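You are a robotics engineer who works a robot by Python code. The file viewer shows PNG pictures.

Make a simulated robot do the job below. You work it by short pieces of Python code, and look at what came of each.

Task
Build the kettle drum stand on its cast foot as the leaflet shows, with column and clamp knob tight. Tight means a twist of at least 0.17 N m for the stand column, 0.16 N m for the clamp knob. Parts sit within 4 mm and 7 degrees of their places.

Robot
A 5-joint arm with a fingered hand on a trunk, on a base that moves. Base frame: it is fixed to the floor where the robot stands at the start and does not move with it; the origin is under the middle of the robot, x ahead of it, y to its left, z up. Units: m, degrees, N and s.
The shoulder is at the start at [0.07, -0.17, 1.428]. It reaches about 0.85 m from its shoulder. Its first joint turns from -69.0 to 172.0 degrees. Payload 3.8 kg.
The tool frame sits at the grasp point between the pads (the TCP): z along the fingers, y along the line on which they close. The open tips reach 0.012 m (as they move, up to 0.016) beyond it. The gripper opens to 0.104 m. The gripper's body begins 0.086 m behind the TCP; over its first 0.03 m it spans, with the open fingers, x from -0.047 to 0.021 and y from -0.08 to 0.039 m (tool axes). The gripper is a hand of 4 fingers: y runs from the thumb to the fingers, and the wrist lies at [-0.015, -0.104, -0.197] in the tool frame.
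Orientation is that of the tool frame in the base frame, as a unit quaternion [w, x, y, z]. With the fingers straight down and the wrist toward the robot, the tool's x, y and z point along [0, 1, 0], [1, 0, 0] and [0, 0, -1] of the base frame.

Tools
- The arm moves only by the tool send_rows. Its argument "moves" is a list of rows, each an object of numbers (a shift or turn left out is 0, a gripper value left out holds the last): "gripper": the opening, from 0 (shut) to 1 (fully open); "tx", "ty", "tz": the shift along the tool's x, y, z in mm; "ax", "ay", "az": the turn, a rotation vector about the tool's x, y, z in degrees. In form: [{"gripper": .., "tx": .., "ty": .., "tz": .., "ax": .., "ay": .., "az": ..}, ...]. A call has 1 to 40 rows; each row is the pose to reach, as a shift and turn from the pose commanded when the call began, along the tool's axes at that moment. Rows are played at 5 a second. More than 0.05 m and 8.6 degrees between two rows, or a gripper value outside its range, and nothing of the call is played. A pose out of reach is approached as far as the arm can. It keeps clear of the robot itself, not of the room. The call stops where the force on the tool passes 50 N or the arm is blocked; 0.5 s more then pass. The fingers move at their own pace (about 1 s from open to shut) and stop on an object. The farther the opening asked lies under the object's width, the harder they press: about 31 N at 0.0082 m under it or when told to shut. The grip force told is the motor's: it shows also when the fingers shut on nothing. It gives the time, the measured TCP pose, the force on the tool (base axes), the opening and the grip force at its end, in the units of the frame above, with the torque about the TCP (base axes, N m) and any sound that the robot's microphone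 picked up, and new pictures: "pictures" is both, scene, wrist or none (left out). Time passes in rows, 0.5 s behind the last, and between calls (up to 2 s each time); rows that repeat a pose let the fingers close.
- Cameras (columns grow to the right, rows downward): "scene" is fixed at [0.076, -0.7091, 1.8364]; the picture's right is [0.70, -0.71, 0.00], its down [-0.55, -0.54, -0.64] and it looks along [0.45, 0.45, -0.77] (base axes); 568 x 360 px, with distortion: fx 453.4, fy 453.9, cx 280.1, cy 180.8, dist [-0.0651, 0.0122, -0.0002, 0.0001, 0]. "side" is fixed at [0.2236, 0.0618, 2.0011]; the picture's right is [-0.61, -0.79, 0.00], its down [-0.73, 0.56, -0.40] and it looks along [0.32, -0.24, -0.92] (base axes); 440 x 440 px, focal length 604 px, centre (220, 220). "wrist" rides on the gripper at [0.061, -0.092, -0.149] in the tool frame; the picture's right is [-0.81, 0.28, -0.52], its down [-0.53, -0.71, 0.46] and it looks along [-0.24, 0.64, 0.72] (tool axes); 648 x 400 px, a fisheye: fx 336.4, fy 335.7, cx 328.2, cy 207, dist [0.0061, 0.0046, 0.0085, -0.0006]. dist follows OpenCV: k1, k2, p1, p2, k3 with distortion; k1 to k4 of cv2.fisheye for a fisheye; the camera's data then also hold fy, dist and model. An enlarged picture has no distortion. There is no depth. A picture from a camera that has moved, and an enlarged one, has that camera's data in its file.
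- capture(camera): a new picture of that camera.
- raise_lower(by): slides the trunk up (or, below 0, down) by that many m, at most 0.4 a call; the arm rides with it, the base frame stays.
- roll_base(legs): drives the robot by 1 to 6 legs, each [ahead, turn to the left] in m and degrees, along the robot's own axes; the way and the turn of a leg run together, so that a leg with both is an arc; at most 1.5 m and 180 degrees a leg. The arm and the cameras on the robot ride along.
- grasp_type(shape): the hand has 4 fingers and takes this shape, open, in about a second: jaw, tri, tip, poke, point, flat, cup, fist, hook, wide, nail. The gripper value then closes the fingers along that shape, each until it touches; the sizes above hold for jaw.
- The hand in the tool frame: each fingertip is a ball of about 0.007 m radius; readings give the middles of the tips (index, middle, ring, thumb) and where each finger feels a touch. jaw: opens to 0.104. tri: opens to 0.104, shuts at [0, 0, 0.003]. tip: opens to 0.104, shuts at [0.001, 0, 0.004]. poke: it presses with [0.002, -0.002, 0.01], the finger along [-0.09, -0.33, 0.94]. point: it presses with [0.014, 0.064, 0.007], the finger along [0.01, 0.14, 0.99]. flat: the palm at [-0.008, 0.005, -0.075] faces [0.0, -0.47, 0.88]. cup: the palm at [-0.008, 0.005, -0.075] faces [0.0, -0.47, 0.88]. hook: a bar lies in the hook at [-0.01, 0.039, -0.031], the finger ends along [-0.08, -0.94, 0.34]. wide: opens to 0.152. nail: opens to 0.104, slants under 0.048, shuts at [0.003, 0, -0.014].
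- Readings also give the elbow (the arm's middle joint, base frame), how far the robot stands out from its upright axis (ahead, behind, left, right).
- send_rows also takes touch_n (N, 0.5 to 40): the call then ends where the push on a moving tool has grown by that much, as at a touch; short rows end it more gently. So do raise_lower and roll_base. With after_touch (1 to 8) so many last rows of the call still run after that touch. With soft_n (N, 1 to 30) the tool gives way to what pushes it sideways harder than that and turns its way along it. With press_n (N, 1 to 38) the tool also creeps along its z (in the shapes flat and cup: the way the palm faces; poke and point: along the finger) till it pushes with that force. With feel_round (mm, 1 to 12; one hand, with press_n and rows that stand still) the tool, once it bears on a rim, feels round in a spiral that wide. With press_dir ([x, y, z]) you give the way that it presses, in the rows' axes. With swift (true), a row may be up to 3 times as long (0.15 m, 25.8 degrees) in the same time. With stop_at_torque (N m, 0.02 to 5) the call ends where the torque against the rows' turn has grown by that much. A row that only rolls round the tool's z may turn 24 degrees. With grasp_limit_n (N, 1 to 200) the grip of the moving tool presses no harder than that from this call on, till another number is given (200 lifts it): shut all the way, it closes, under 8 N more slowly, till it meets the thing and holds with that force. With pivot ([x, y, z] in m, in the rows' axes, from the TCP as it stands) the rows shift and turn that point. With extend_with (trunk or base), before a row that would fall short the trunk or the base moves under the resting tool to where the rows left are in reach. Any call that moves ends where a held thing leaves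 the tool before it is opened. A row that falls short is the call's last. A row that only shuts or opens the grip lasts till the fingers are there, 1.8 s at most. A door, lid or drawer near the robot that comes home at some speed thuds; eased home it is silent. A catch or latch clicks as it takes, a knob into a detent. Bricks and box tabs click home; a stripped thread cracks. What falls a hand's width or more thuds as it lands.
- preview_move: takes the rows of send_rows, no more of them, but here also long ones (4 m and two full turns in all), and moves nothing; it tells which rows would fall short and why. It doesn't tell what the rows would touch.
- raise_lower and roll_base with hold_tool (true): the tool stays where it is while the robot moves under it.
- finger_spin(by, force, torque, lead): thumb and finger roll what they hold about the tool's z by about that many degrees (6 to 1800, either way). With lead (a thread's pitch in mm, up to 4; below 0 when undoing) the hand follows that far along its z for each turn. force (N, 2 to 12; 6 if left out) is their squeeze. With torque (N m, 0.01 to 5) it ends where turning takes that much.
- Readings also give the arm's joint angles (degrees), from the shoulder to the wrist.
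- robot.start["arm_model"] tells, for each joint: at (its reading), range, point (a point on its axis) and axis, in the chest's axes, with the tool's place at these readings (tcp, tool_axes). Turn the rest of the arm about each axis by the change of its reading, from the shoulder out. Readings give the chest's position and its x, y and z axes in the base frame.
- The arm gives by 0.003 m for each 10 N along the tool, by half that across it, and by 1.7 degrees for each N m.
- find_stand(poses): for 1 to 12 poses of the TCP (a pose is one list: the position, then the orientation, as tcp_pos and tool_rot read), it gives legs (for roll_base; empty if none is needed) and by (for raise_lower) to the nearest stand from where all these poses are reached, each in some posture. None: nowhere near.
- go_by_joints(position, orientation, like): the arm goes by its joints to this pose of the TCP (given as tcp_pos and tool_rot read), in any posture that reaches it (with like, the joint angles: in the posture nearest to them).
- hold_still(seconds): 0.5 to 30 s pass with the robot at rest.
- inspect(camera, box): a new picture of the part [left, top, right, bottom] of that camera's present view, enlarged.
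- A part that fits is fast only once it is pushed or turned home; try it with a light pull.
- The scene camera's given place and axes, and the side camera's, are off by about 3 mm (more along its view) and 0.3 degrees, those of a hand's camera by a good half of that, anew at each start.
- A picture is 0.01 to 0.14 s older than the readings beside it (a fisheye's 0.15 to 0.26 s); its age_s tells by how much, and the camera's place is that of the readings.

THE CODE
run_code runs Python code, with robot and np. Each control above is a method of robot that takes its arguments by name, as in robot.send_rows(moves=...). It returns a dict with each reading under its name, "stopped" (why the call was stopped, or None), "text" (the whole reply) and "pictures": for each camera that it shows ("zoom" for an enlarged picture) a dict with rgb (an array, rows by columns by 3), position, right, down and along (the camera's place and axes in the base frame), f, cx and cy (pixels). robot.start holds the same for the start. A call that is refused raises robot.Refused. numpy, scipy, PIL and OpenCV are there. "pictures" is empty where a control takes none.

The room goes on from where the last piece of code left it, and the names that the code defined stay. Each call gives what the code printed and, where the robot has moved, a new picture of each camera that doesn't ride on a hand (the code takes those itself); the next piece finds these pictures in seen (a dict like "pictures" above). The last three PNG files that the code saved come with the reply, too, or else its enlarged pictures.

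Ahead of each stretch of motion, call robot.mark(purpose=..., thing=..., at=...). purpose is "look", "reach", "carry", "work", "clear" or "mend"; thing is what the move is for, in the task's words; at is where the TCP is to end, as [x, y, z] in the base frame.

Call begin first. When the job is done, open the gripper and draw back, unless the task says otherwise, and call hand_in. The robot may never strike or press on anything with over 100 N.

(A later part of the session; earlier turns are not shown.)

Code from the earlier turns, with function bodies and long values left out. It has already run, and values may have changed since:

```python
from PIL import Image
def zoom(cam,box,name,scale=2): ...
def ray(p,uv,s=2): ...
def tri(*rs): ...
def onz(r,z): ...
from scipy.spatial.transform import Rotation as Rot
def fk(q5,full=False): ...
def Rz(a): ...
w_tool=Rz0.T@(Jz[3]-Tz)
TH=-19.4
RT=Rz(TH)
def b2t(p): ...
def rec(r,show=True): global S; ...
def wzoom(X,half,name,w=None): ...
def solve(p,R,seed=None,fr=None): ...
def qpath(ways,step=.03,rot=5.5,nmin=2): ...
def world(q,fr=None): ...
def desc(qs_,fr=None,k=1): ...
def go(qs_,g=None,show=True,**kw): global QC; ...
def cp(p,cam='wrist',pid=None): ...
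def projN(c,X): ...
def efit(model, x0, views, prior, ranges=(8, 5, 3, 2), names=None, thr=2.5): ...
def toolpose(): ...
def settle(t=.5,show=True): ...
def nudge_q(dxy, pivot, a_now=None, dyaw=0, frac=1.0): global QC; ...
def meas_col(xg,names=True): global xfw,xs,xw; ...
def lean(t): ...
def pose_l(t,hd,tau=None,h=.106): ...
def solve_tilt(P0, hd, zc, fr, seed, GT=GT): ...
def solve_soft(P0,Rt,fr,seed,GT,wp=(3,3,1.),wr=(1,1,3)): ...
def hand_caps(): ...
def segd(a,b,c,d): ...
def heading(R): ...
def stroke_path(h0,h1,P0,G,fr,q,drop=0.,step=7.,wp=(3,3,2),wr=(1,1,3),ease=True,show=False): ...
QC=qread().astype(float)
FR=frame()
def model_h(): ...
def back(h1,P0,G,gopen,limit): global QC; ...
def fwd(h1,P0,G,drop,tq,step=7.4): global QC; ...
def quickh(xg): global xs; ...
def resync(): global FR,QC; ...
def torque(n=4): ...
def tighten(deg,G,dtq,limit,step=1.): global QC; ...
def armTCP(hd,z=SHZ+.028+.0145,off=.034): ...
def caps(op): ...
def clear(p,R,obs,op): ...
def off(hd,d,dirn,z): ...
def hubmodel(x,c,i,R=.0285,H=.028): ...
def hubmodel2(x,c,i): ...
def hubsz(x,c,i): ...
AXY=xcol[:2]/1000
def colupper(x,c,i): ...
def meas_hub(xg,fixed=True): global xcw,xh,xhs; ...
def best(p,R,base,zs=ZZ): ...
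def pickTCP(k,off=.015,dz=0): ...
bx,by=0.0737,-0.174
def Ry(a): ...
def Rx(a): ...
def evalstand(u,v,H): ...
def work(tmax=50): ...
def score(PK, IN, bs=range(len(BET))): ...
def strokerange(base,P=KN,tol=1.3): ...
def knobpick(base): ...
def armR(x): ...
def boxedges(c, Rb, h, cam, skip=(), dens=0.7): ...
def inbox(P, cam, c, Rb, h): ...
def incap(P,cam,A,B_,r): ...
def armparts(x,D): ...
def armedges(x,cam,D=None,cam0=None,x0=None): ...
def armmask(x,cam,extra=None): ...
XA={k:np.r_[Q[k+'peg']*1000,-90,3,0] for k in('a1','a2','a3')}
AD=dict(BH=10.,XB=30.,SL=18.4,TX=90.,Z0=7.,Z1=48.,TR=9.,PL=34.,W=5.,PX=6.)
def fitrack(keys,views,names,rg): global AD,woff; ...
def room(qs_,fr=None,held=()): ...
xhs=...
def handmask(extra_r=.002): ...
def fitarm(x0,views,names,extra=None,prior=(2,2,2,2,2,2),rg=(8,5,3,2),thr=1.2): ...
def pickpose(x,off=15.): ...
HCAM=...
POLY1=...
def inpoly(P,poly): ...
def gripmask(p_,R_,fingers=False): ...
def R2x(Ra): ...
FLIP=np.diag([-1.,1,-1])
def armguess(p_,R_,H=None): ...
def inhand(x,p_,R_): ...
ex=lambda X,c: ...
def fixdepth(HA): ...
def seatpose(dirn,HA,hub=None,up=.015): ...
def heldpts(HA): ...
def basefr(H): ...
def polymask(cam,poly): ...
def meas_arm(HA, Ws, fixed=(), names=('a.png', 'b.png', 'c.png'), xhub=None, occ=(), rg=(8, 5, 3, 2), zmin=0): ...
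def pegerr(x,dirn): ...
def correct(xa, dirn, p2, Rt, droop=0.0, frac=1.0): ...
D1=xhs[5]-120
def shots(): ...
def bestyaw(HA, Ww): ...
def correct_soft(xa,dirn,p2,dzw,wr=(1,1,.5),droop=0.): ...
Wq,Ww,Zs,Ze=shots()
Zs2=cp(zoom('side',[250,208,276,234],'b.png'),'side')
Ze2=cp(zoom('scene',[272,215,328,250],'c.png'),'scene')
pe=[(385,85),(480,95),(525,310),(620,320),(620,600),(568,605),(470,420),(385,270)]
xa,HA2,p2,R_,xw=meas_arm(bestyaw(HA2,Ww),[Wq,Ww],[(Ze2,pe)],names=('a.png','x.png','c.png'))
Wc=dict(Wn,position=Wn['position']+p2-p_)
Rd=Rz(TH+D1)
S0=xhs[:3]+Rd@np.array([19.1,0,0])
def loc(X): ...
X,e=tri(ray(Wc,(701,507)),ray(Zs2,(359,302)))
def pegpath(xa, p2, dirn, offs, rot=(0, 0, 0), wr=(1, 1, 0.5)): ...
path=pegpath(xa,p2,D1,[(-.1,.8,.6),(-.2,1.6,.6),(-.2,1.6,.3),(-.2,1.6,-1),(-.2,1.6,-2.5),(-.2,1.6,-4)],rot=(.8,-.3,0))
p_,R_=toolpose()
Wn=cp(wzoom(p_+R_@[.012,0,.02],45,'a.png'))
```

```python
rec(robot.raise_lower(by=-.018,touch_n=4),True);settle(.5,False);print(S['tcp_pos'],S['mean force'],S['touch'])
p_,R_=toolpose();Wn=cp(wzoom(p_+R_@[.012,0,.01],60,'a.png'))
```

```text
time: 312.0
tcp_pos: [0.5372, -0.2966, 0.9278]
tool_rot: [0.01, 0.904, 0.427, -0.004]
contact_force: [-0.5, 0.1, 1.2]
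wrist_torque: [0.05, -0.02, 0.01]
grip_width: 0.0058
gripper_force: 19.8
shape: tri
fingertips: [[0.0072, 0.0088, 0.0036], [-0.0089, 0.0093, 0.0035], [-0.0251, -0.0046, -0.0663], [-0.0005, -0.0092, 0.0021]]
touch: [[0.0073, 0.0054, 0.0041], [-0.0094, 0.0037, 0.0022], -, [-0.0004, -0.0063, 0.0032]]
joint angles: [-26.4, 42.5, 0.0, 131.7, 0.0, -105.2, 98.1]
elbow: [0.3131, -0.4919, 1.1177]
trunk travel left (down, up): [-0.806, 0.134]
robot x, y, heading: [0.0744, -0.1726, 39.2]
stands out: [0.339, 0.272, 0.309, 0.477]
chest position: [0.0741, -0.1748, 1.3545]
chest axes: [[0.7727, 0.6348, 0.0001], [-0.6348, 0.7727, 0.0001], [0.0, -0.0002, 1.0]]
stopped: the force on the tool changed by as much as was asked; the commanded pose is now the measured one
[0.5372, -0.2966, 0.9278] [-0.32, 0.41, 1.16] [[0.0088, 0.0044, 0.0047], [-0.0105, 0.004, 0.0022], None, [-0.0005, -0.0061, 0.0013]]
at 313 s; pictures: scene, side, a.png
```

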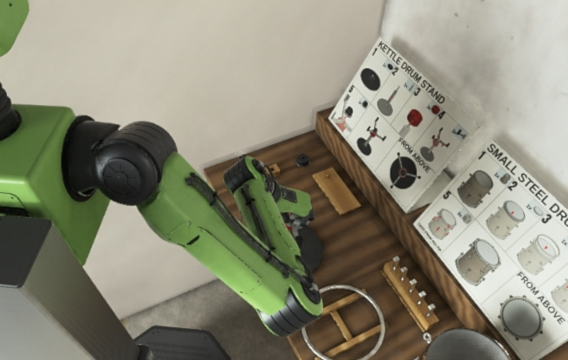

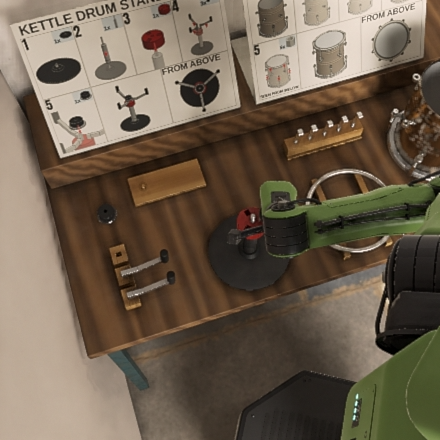

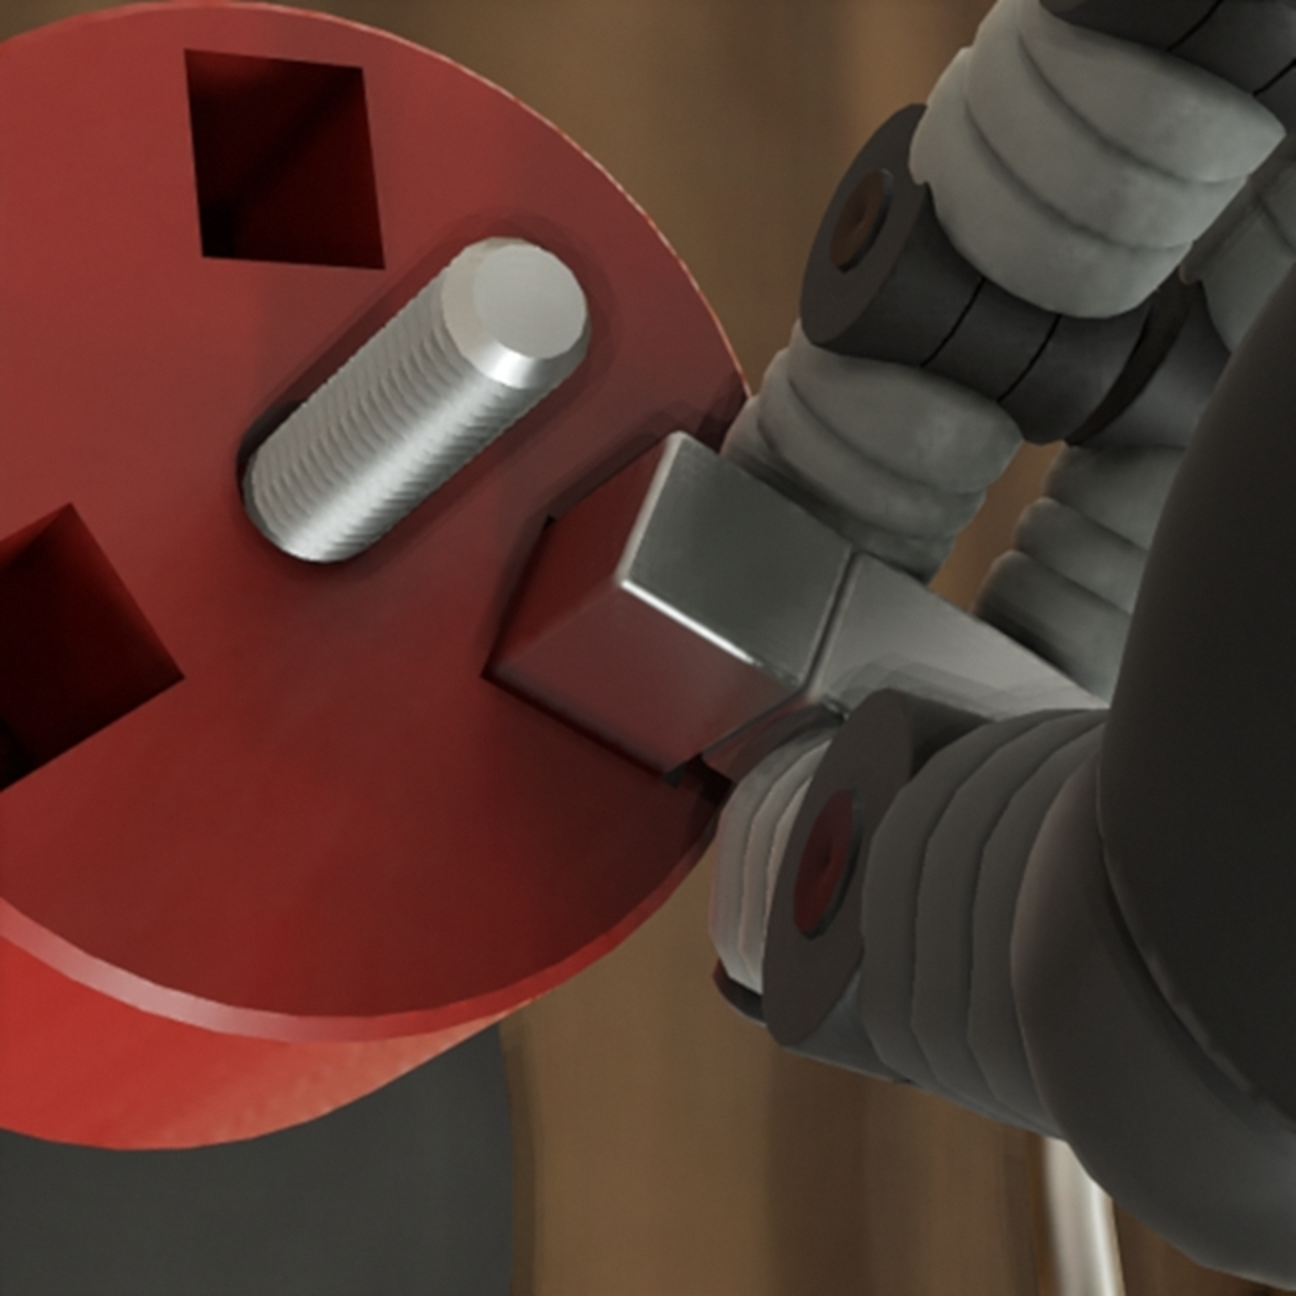

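```python
resync()
def standobs(dirs,knob=False):
    O=[(np.r_[AXY,.77],np.r_[AXY,.943],.006),(np.r_[AXY,.9],np.r_[AXY,.905],.033)]
    for d in dirs:
        Rd=Rz(TH+d);c=np.r_[AXY,.9305]+Rd@[.019,0,0]
        O+=[(c+[0,0,-.005],c+Rd@[.03,0,-.005],.007),(c+Rd@[.03,0,-.005],c+Rd@[.09,0,.016],.007),(c+Rd@[.09,0,.012],c+Rd@[.09,0,.042],.011)]
    return O
def links(q,fr):
    o,h=fr;p,R,J=fk(q,True);J=[o+Rz(h)@j for j in J];p=o+Rz(h)@p;R=Rz(h)@R
    W=p+R@w_tool;E=J[2];M=E+(W-E)*.5
    return [(J[0],E,.06),(E,M,.055),(M,W,.047),(W,p+R@np.array([-.012,0,-.1]),.045),(p+R@np.array([.061,-.092,-.149]),p+R@np.array([0,-.06,-.15]),.022)]
def linkclear(q,fr,O): return min(segd(a,b,A,B_)-r-ro for a,b,r in links(q,fr) for A,B_,ro in O)
print([j.round(3) for j in [links(QC,FR)[1][0]]],S['elbow'])
for k in('a2','a3'):
    P,R=pickpose(XA[k])
    for H in(85,88,91,94,97,100):
        s=best(P,R,(bx,by,H+TH));fr=(np.array([bx,by,s[5]]),H+TH);L=links(s[:5],fr)
        print(k,H,s.round(2),'E',b2t(L[1][0]).round(3),'clear',[round(linkclear(s[:5],fr,standobs(d))*1000) for d in([-110],[-110,130],[60,180],[90,210],[10,130])])
```

```text
[array([ 0.316, -0.49 ,  1.117])] [0.3131, -0.4919, 1.1177]
a2 85 [ -9.63  38.    95.28 -81.81  93.78   1.29] E [ 0.008 -0.431  1.024] clear [31, -30, -23, -17, -30]
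a2 88 [-12.32  38.39  90.36 -76.6   97.87   1.32] E [ 0.008 -0.424  1.056] clear [54, -16, 3, 15, -16]
a2 91 [-14.51  38.58  85.49 -71.84 101.62   1.35] E [ 0.007 -0.414  1.083] clear [79, -3, 25, 43, -3]
a2 94 [-16.28  38.59  80.62 -67.38 105.08   1.37] E [ 0.005 -0.402  1.108] clear [104, 10, 45, 50, 10]
a2 97 [-17.69  38.43  75.68 -63.13 108.28   1.39] E [ 0.002 -0.389  1.129] clear [121, 22, 63, 56, 22]
a2 100 [-18.77  38.11  70.63 -58.99 111.25   1.41] E [-0.002 -0.375  1.148] clear [132, 34, 78, 61, 34]
a3 85 [-10.73  38.06 111.68 -97.3   94.49   1.23] E [ 0.008 -0.437  0.965] clear [14, -19, -64, -59, -19]
a3 88 [-14.76  38.69 106.86 -91.13  99.46   1.27] E [ 0.009 -0.435  1.005] clear [20, -16, -39, -37, -16]
a3 91 [-17.96  39.07 102.21 -85.8  103.88   1.3 ] E [ 0.01  -0.429  1.038] clear [40, -8, -12, -4, -8]
a3 94 [-20.56  39.22  97.67 -81.03 107.88   1.32] E [ 0.01  -0.421  1.068] clear [63, 3, 12, 27, 3]
a3 97 [-22.7   39.16  93.18 -76.65 111.54   1.35] E [ 0.008 -0.41   1.094] clear [88, 14, 33, 54, 14]
a3 100 [-24.45  38.91  88.69 -72.53 114.92   1.37] E [ 0.006 -0.398  1.117] clear [113, 25, 52, 73, 25]
at 313 s; pictures: none, as the robot has not moved
```

```python
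robot.mark(purpose='clear',thing='first arm',at=[0.537,-0.297,0.968])
rec(robot.send_rows(moves=[{'gripper':.28}]),False);print(S['grip_width'],S['contact_force'],S.get('touch'))
rec(robot.raise_lower(by=.04),False);print(S['tcp_pos'],S['stopped'],S['contact_force'])
assert S['tcp_pos'][2]>.962 and not S['stopped']
resync()
P,R=pickpose(XA['a3'])
robot.mark(purpose='reach',thing='second arm',at=P.round(4).tolist())
rec(robot.roll_base(legs=[[0,round(92+TH-FR[1],1)]]),False);resync();print(S['robot x, y, heading'],S['stopped'])
q_,dz=solve(P,R,seed=[-19,39,101,-84,105]);print(q_,dz)
path=qpath([q_]);desc(path,k=2);room(path);print(min(linkclear(q,FR,standobs([-110])) for q in path))
Zs=cp(zoom('side',[225,180,315,260],'b.png'),'side');Ze=cp(zoom('scene',[245,190,345,265],'c.png'),'scene')
```

```text
0.0301 [0.1, -0.8, 0.4] None
[0.5369, -0.2986, 0.9672] None [-0.1, 0.6, -0.1]
[0.0734, -0.1742, 72.7] None
[-18.8926  39.1386 101.2432 -84.6438 105.1478] -0.08771864661149019
[ -24   41  123 -100  100] tbl [ 0.0304 -0.1448  0.9382] tilt 0.9 hd 9
[-21  40 110 -91 103] tbl [ 0.0651 -0.1304  0.8961] tilt 2.2 hd 4
[-19  39 101 -85 105] tbl [ 0.0903 -0.1256  0.8659] tilt 3.4 hd 0
max v -0.046  max u 0.150  min z 0.854
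0.11390431971077837
at 317 s; pictures: scene, side, b.png, c.png
```

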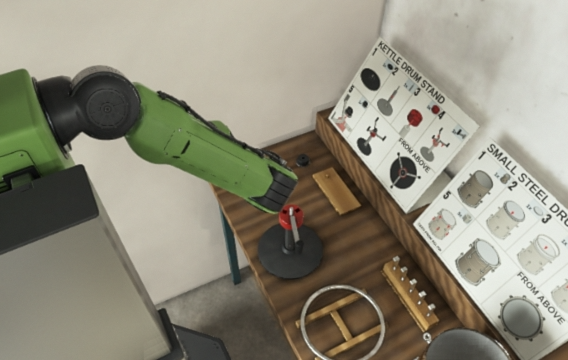

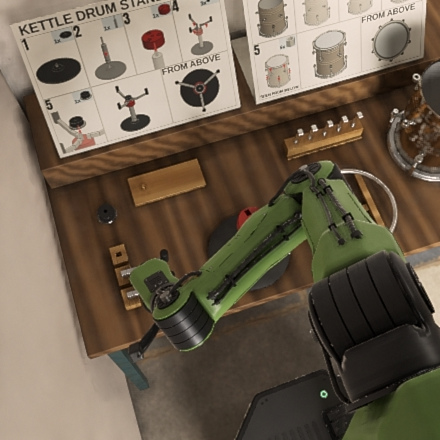

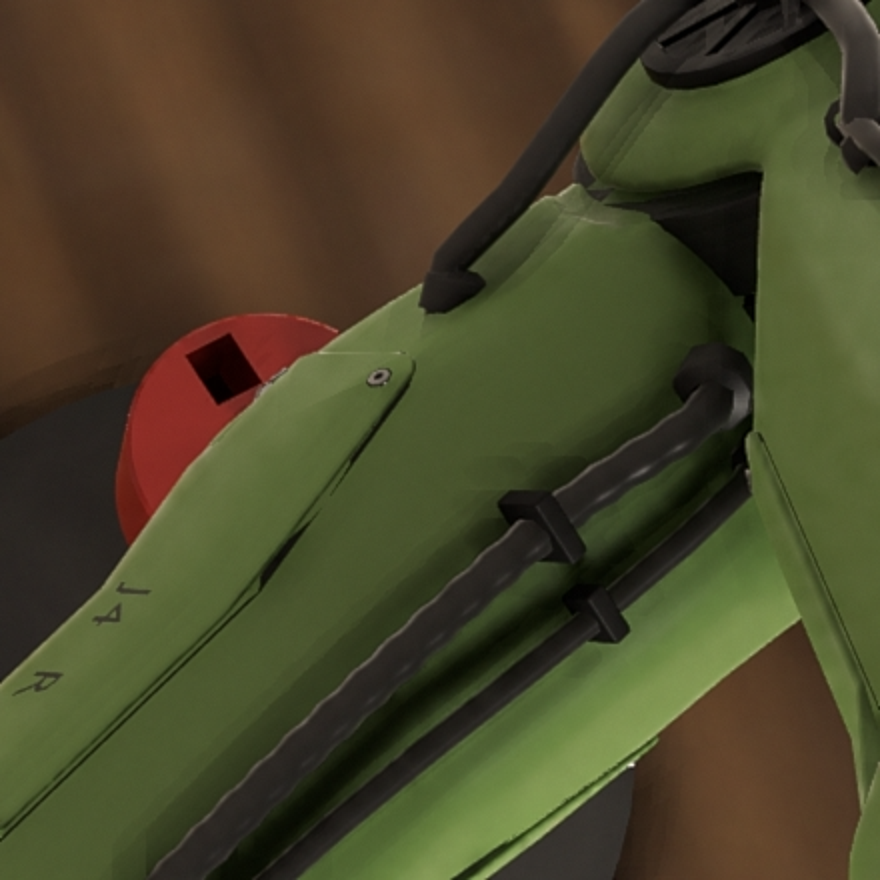

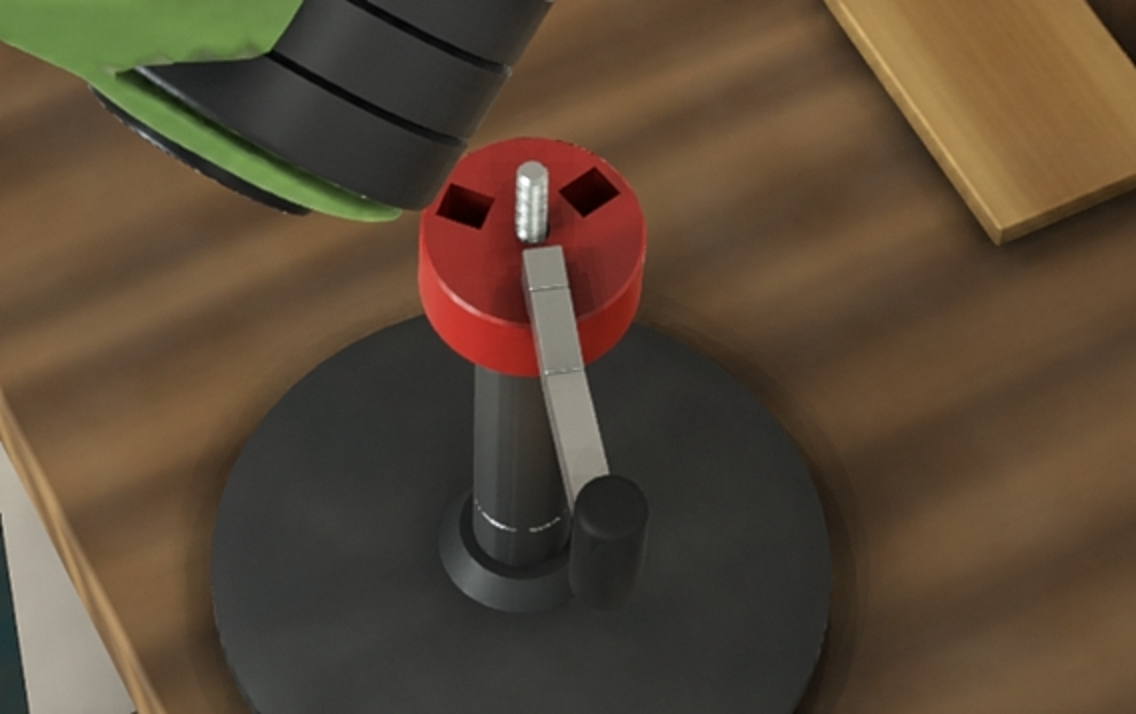

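```python
go(path,show=False)
rec(robot.raise_lower(by=round(P[2]-S['tcp_pos'][2],4)),False);settle(.5);resync()
p_,R_=toolpose()
def rackmeas(k,others=()):
    p_,R_=toolpose();Ww=cp(wzoom(p_+R_@[-.015,0,.01],130,'a.png'))
    POLYo=POLY1.copy()
    def ex(X,c):
        u=projN(HCAM,(X-p_)@R_);m=inpoly(u,POLY1)|inpoly(u+[20,-30],POLY1)&(u[:,1]>330)
        return ~m&(X[:,2]>.7655)
    x=fitarm(XA[k]+[1.5,-1,-1,0,0,0],[Ww],['a.png'],ex,prior=(2,2,1,.5,.5,.5),rg=(10,6,4,3,2))
    # depth: slide along the sight line to the height that the readings give
    d=x[:3]/1000-Ww['position'];zt=XA[k][2]/1000+(p_[2]-np.mean([S['tcp_pos'][2],p_[2]]))-.0007
    x2=x.copy();x2[:3]=(Ww['position']+d*(zt-Ww['position'][2])/d[2])*1000
    for xx in(x,x2): print('want - tool (u,v,z mm)',RT.T@(pickpose(np.r_[xx[:3],XA[k][3:]])[0]-p_)*1000)
    return x2
x3=rackmeas('a3')
```

```text
time: 320.8
tcp_pos: [0.6196, -0.0192, 0.7789]
tool_rot: [-0.016, 0.816, 0.578, 0.025]
contact_force: [0.0, 0.0, -0.3]
mean force: [-0.12, 0.23, 0.13]
wrist_torque: [0.03, 0.02, -0.02]
grip_width: 0.0301
gripper_force: 0.2
shape: tri
fingertips: [[0.0088, 0.0224, 0.0045], [-0.0085, 0.0209, 0.0032], [-0.0246, -0.007, -0.0553], [0.0005, -0.0223, 0.0031]]
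joint angles: [-18.9, 39.2, 0.0, 101.6, 0.0, -85.1, 105.2]
elbow: [0.4425, -0.277, 1.044]
trunk travel left (down, up): [-0.757, 0.183]
robot x, y, heading: [0.0734, -0.1742, 72.6]
stands out: [0.385, 0.272, 0.309, 0.532]
chest position: [0.0739, -0.1729, 1.3044]
chest axes: [[0.3024, 0.9532, 0.0001], [-0.9532, 0.3024, 0.0002], [0.0001, -0.0001, 1.0]]
fit [625.18  -6.11 779.55 -89.65   3.66   0.43] sd [0.22 0.17 0.42 0.13 0.24 0.27] inliers 68 of 80
want - tool (u,v,z mm) [ 0.9697 -1.2765 -1.1504]
want - tool (u,v,z mm) [ 1.0591 -1.3124 -1.2991]
at 321 s; pictures: scene, side, a.png
```

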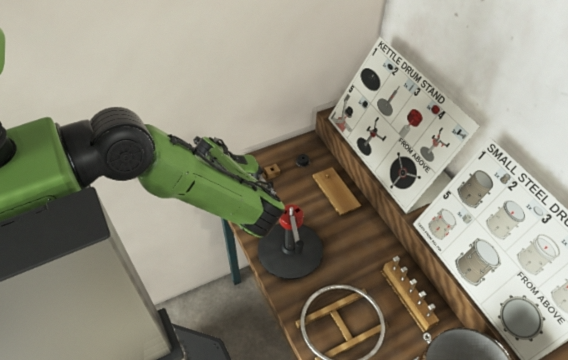

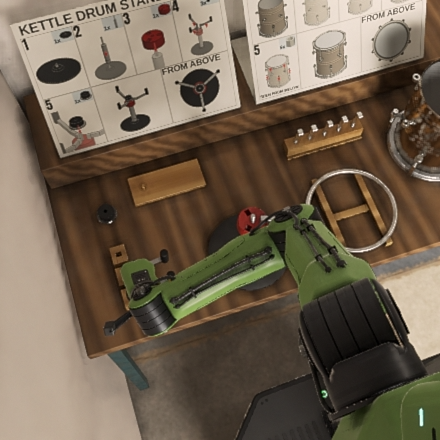

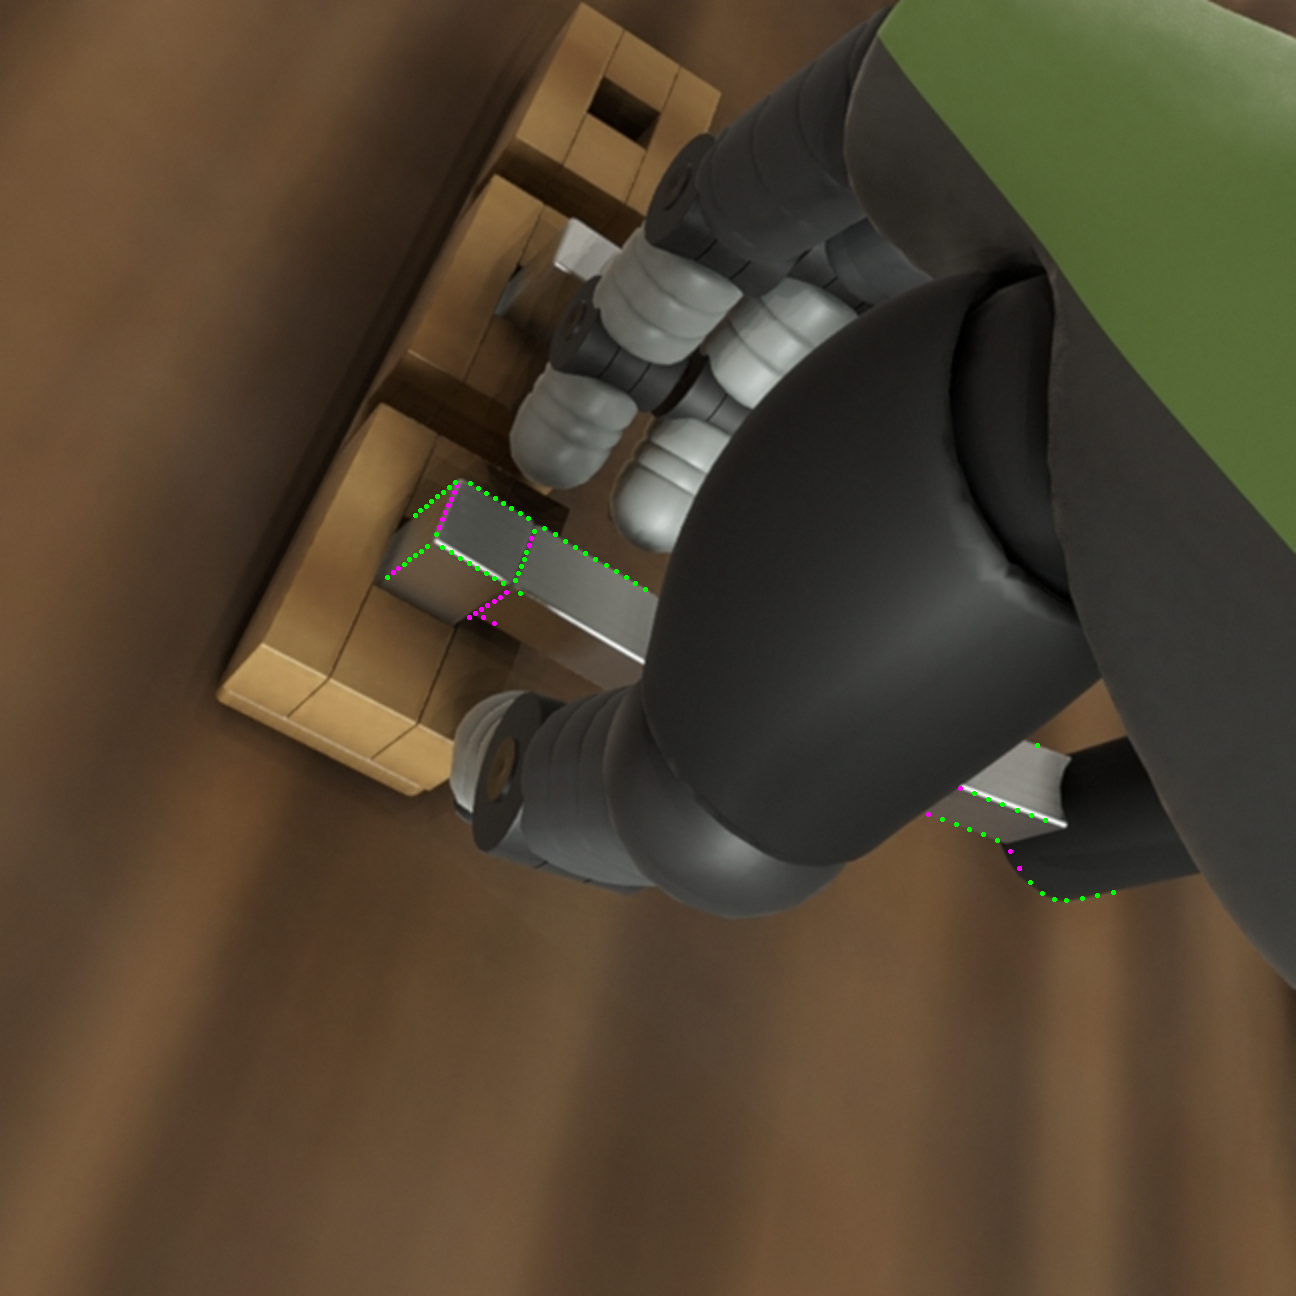

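```python
rec(robot.send_rows(moves=[{'gripper':0.}],grasp_limit_n=20),False);print(S['grip_width'],S['contact_force'],S.get('touch'))
assert sum(t is not None for t in S['touch'])==3 and .003<S['grip_width']<.009
robot.mark(purpose='carry',thing='second arm',at=armTCP(100).round(4).tolist())
rec(robot.raise_lower(by=.13),False);settle(.5);resync()
p_,R_=toolpose();Ww=cp(wzoom(p_+R_@[-.015,0,.01],130,'a.png'))
H0=(np.array([.0128,.0003,-.0012]),Ry(1.5)@Rx(1.)@FLIP)
xg=fitarm(armguess(p_,R_,bestyaw(H0,Ww)),[Ww],['a.png'],gripmask(p_,R_),prior=(1,1,.5,2,1,1),rg=(8,5,3,2),thr=1.)
HA=fixdepth(inhand(xg,p_,R_));print(HA[0]*1000,np.degrees(Rot.from_matrix(HA[1]@FLIP).as_rotvec()))
```

```text
0.0053 [1.3, 0.7, -0.3] [[0.0084, 0.0053, 0.0043], [-0.0089, 0.0054, 0.0037], None, [-0.0003, -0.0053, 0.0027]]
time: 324.8
tcp_pos: [0.6193, -0.0194, 0.9092]
tool_rot: [-0.015, 0.815, 0.578, 0.026]
contact_force: [-0.4, -1.0, -0.4]
mean force: [0.17, -0.02, -0.59]
wrist_torque: [0.03, 0.01, -0.03]
grip_width: 0.0033
gripper_force: 19.6
shape: tri
fingertips: [[0.0092, 0.0086, 0.004], [-0.009, 0.0093, 0.0044], [-0.0251, -0.0047, -0.0655], [0.0, -0.0099, 0.0028]]
touch: [[0.0085, 0.0054, 0.0041], [-0.0093, 0.0037, 0.0036], -, [0.0007, -0.0052, 0.0026]]
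joint angles: [-19.1, 39.5, 0.0, 102.0, 0.0, -85.3, 105.5]
elbow: [0.4458, -0.2792, 1.1733]
trunk travel left (down, up): [-0.887, 0.053]
robot x, y, heading: [0.0734, -0.1742, 72.6]
stands out: [0.384, 0.272, 0.309, 0.522]
chest position: [0.0737, -0.1743, 1.4319]
chest axes: [[0.3024, 0.9532, 0.0], [-0.9532, 0.3024, 0.0002], [0.0002, -0.0001, 1.0]]
yaw start 1.0499999999999918
fit [625.12  -6.99 910.91 -90.33   5.91  -1.27] sd [0.1  0.08 0.18 0.08 0.1  0.13] inliers 118 of 141
[14.0247  0.2585 -0.5309] [1.6652 2.5325 0.4665]
at 325 s; pictures: scene, side, a.png
```

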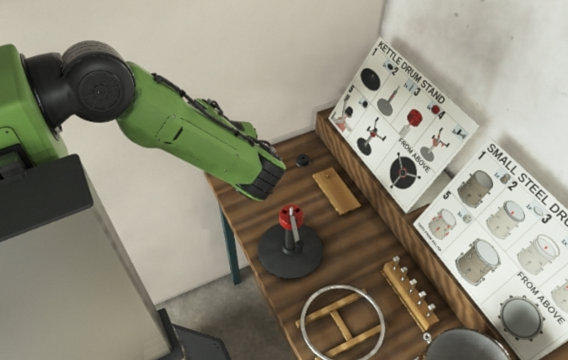

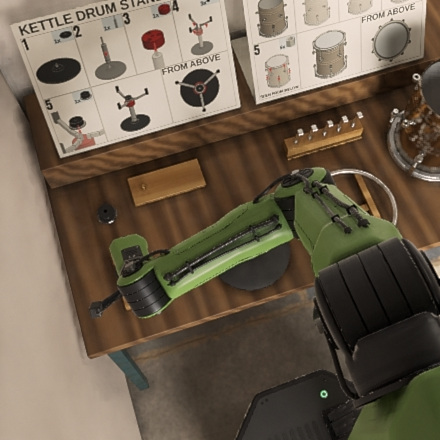

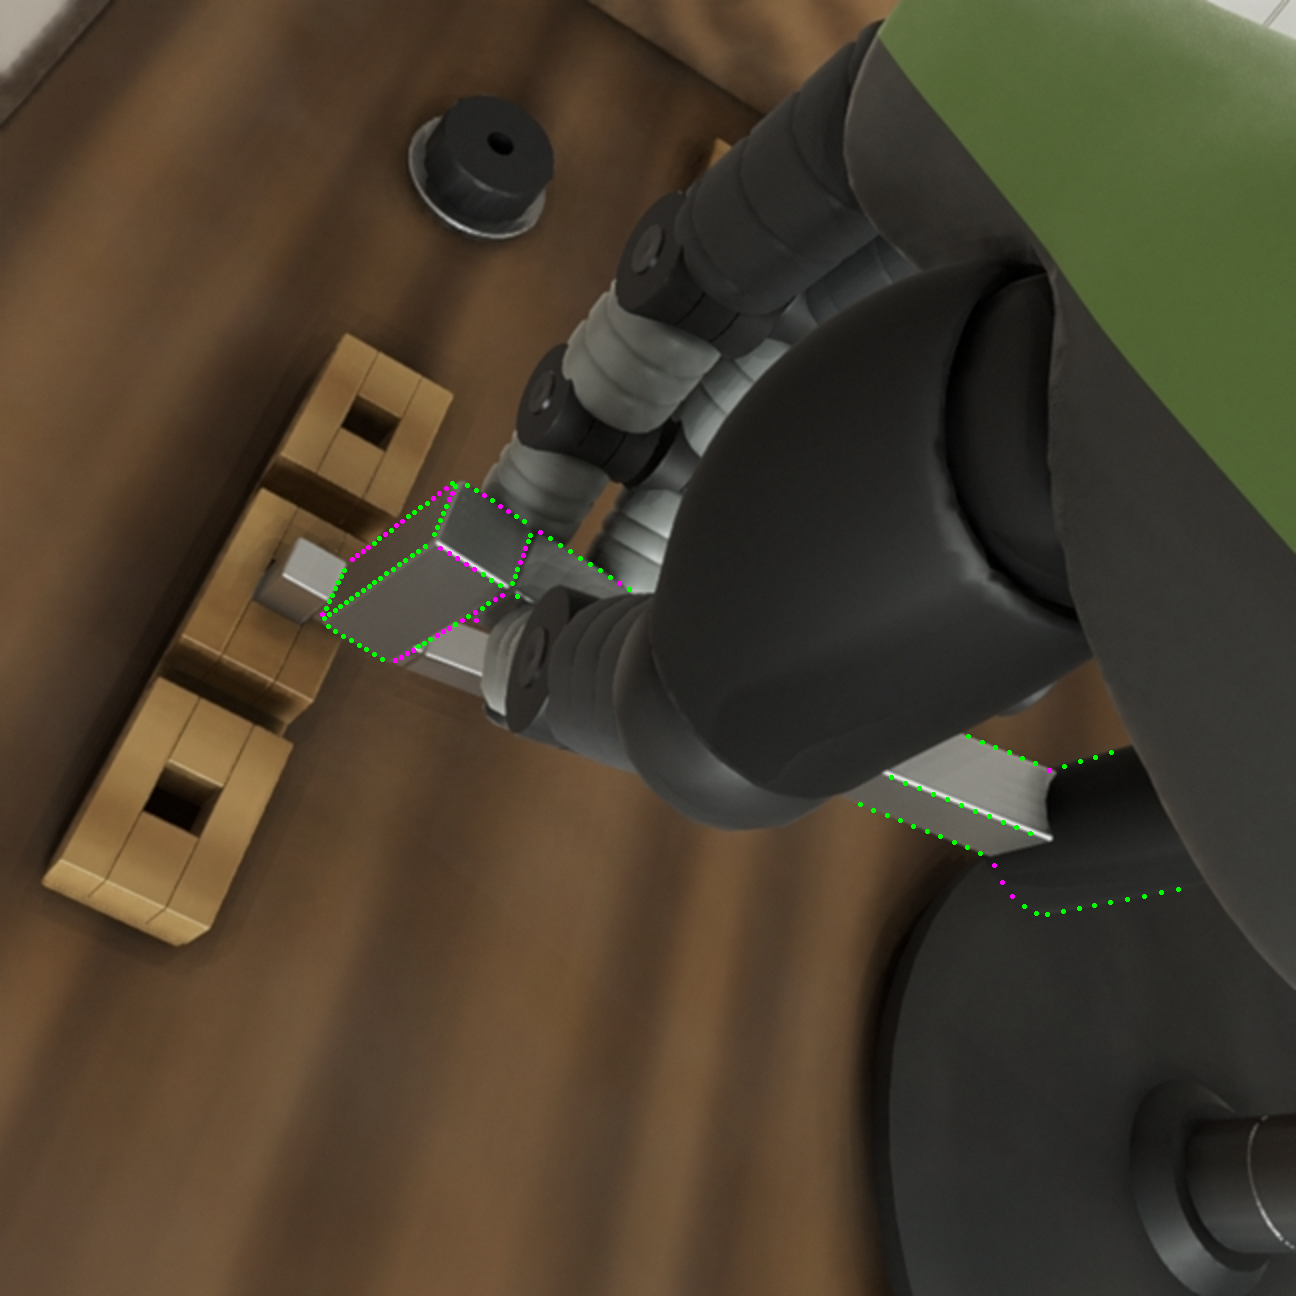

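```python
def armat(dirn,hub=None,up=13.7,droop=2.): 
    hub=xhs if hub is None else hub
    return np.r_[hub[:3]+Rz(TH+dirn)@[19.1,0,up],dirn,droop,0]
def fithub(views,occ,names,x0=None,extra=None,prior=(1.5,1.5,.5,1,1,4),rg=(8,5,3,2)):
    x0=xhs if x0 is None else x0
    def hm(c):
        X,_=hubmodel2(x0,c,0);ok=np.ones(len(X),bool);ok[:24]=False
        for xa in occ:
            P_=armparts(xa,AD)
            for cc,R,h in P_[:3]: ok&=~inbox(X,c,cc,R,h+.0015)
            ok&=~incap(X,c,P_[3][0],P_[3][1],.011)
        if extra: ok&=extra(X,c)
        return ok&~incap(X,c,x0[:3]/1000,x0[:3]/1000+[0,0,.026],.005)
    HM=[hm(c) for c in views]
    def mdl(x,c,i):
        X,T=hubmodel2(x,c,i);return X[HM[i]],T[HM[i]]
    return efit(mdl,x0,views,np.array(prior,float),ranges=rg,names=names)
Ze=cp(zoom('scene',[255,195,335,260],'c.png'),'scene');Wh=cp(wzoom(np.r_[AXY,.93],70,'b.png'))
A1=fitarm(armat(D1),[Ze],None,prior=(1,1,1,3,2,1))
xh2=fithub([Ze],[A1],['c.png']);print(xh2-xhs,A1-armat(D1))
HA=(HA[0],Ry(2.)@Rx(1.2)@FLIP)
D2=xh2[5]
Ps,Rs=seatpose(D2,HA,up=.0137);print(b2t(Ps),heading(Rs))
for H in(55,57,59.3): 
    q_,dz=solve(Ps,Rs,seed=[-60,92,105,8,58],fr=basefr(H));print(H,q_,dz)
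path=qpath([q_]);desc(path,k=2);room(path,held=heldpts(HA));print(min(linkclear(q,FR,standobs([-110])) for q in path))
```

```text
fit [ 543.88 -288.6   929.73 -108.93    2.32    4.44] sd [0.42 0.38 0.81 0.07 0.1  0.14] inliers 118 of 166
fit [ 556.83 -272.17  917.26   -0.22   -1.78   12.53] sd [0.23 0.21 0.43 0.36 0.32 0.29] inliers 110 of 110
[-0.2991 -0.3863  0.3858 -0.4892 -1.7367  2.6583] [-1.0955 -2.0826 -0.8377  1.1912  0.3179  4.4424]
[ 0.1477 -0.3774  0.9305] 102.53321216170826
55 [-55.6835 100.4697 102.8753  13.5399  60.3439] -0.07967165296524348
57 [-56.6113  97.269  101.393   13.7785  58.6338] -0.06668885117246312
59.3 [-57.5027  93.6555  99.6173  14.2244  56.7841] -0.0526971777572991
[-21  42 102 -81 104] tbl [ 0.101  -0.1222  0.9127] tilt 4.0 hd 5
[-23  44 102 -76 101] tbl [ 0.1133 -0.1174  0.9177] tilt 4.9 hd 11
[-25  48 102 -70  98] tbl [ 0.1253 -0.1113  0.9242] tilt 6.0 hd 18
[-27  51 101 -64  95] tbl [ 0.1352 -0.1043  0.9318] tilt 7.1 hd 26
[-30  55 101 -57  91] tbl [ 0.1417 -0.0967  0.94  ] tilt 8.2 hd 36
[-33  59 101 -49  88] tbl [ 0.1438 -0.0893  0.948 ] tilt 9.1 hd 46
[-36  63 101 -41  84] tbl [ 0.1414 -0.0826  0.9554] tilt 9.9 hd 57
[-39  68 101 -34  80] tbl [ 0.1345 -0.0775  0.9618] tilt 10.3 hd 68
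[-42  72 101 -26  76] tbl [ 0.1236 -0.0747  0.9669] tilt 10.3 hd 79
[-45  76 100 -19  73] tbl [ 0.1099 -0.0744  0.9708] tilt 9.9 hd 89
[-48  80 100 -11  69] tbl [ 0.0942 -0.0768  0.9738] tilt 9.1 hd 99
[-50  83 100  -5  66] tbl [ 0.0779 -0.0816  0.9762] tilt 7.9 hd 109
[-53  87 100   1  63] tbl [ 0.062  -0.0881  0.9782] tilt 6.4 hd 117
[-55  89 100   7  61] tbl [ 0.0476 -0.0956  0.98  ] tilt 4.9 hd 125
[-56  92 100  11  58] tbl [ 0.0355 -0.103   0.9817] tilt 3.4 hd 131
[-58  94 100  14  57] tbl [ 0.0263 -0.1093  0.9832] tilt 2.3 hd 135
max v -0.022  max u 0.214  min z 0.876
0.15240946158168558
at 325 s; pictures: b.png, c.png
```

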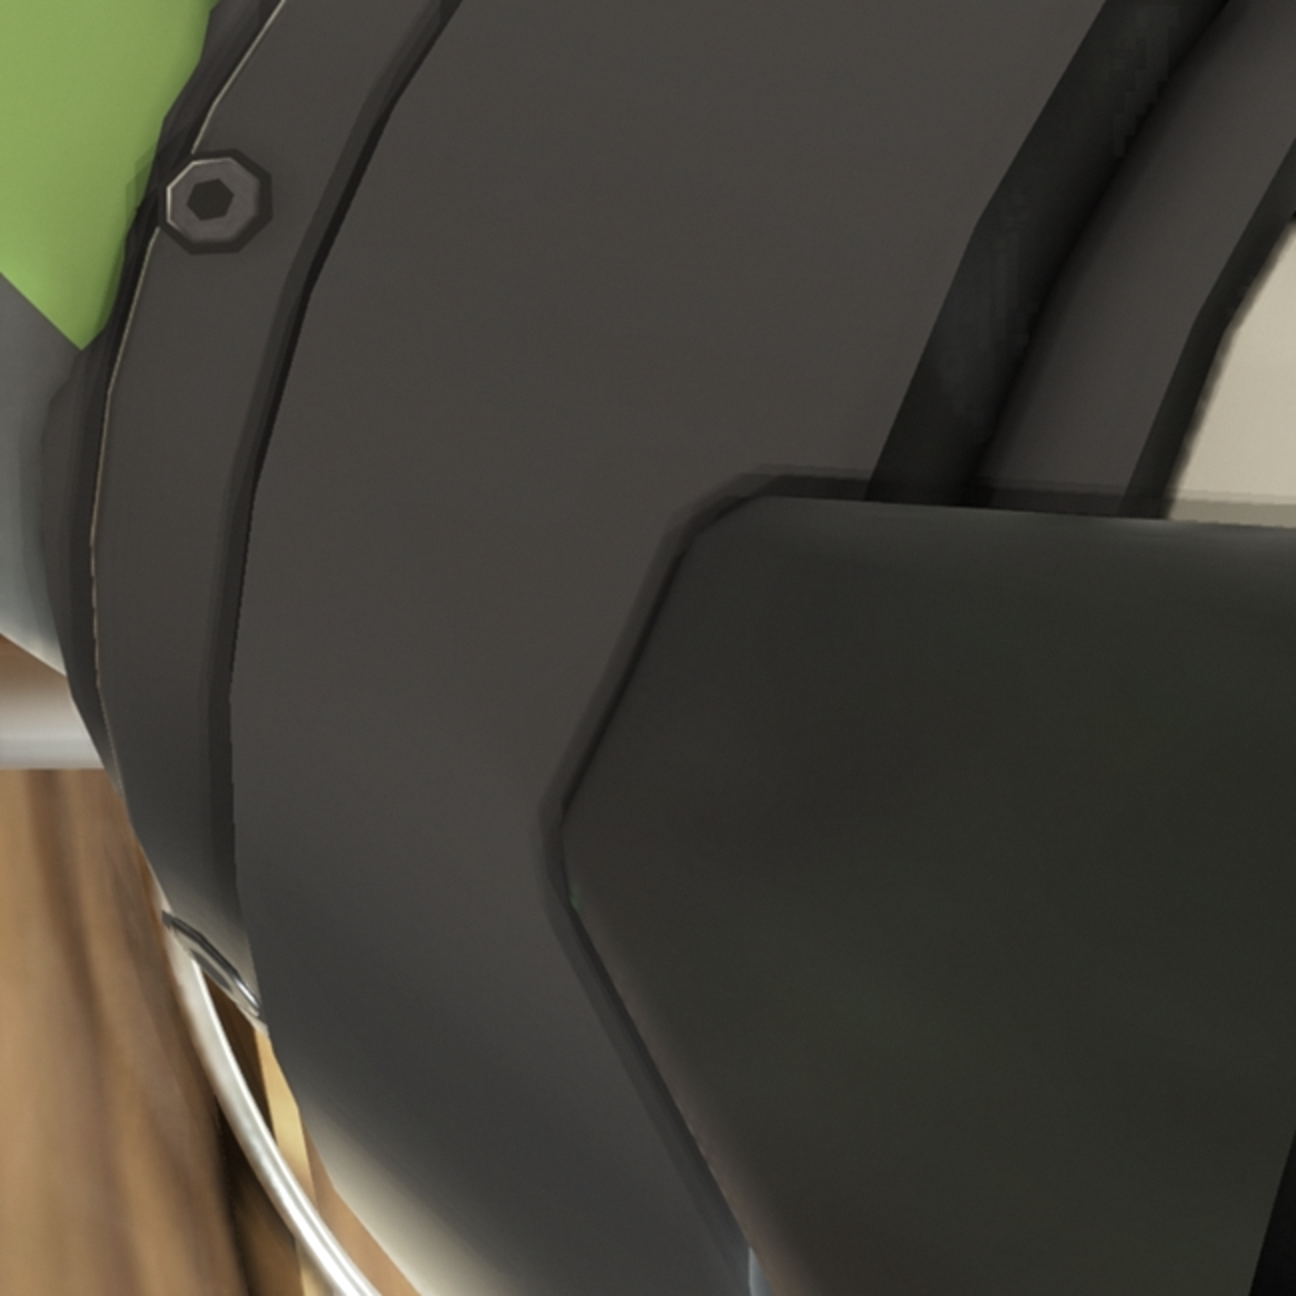

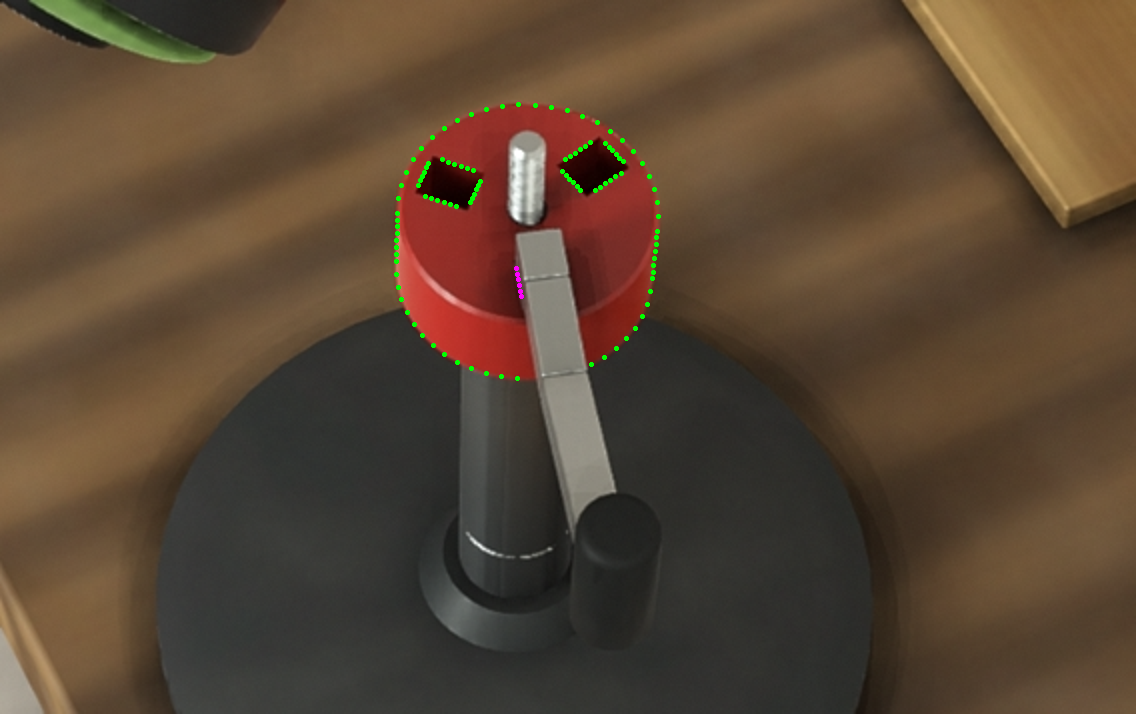

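```python
xhs=np.r_[557.0,-272.2,916.9,xh2[3:]]
Ps,Rs=seatpose(D2,HA,up=.0137)
q_,dz=solve(Ps,Rs,seed=q_,fr=basefr(59.3));path=qpath([q_])
robot.mark(purpose='carry',thing='second arm',at=Ps.round(4).tolist())
go(path,show=False)
rec(robot.roll_base(legs=[[0,round(59.3+TH-FR[1],1)]]),False);settle(.5);resync()
def shots(sb=[225,160,305,240],eb=[255,170,355,235]):
    p_,R_=toolpose()
    return cp(wzoom(p_+R_@[.022,0,.04],100,'a.png')),cp(wzoom(p_+R_@[-.015,0,.01],130,'x.png')),cp(zoom('side',sb,'b.png'),'side'),cp(zoom('scene',eb,'c.png'),'scene')
Wq,Ww,Zs,Ze=shots();Image.open('a.png').save('a.png')
```

```text
!! joints differ [  3.6284  -5.4974   0.2263 -10.1663   5.0795] None
time: 333.5
tcp_pos: [0.6182, -0.2926, 0.9787]
tool_rot: [0.049, 0.186, 0.981, 0.006]
contact_force: [-0.2, 0.2, -0.6]
mean force: [0.03, 0.25, -0.51]
wrist_torque: [0.02, 0.03, 0.02]
grip_width: 0.0052
gripper_force: 19.6
shape: tri
fingertips: [[0.0089, 0.0094, 0.0036], [-0.0136, 0.007, 0.0024], [-0.0247, -0.0038, -0.0661], [-0.0025, -0.0106, 0.0038]]
touch: [[0.0089, 0.0052, 0.0033], [-0.0141, 0.0036, 0.0028], -, [-0.0031, -0.0059, 0.003]]
joint angles: [-53.6, 87.5, 0.0, 99.9, 0.0, 4.0, 61.3]
elbow: [0.4561, -0.5202, 1.4037]
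trunk travel left (down, up): [-0.888, 0.052]
robot x, y, heading: [0.077, -0.172, 39.6]
stands out: [0.394, 0.272, 0.309, 0.569]
chest position: [0.0743, -0.1731, 1.4359]
chest axes: [[0.771, 0.6368, 0.0], [-0.6368, 0.771, 0.0003], [0.0002, -0.0002, 1.0]]
at 334 s; pictures: scene, side, b.png, c.png, a.png
```

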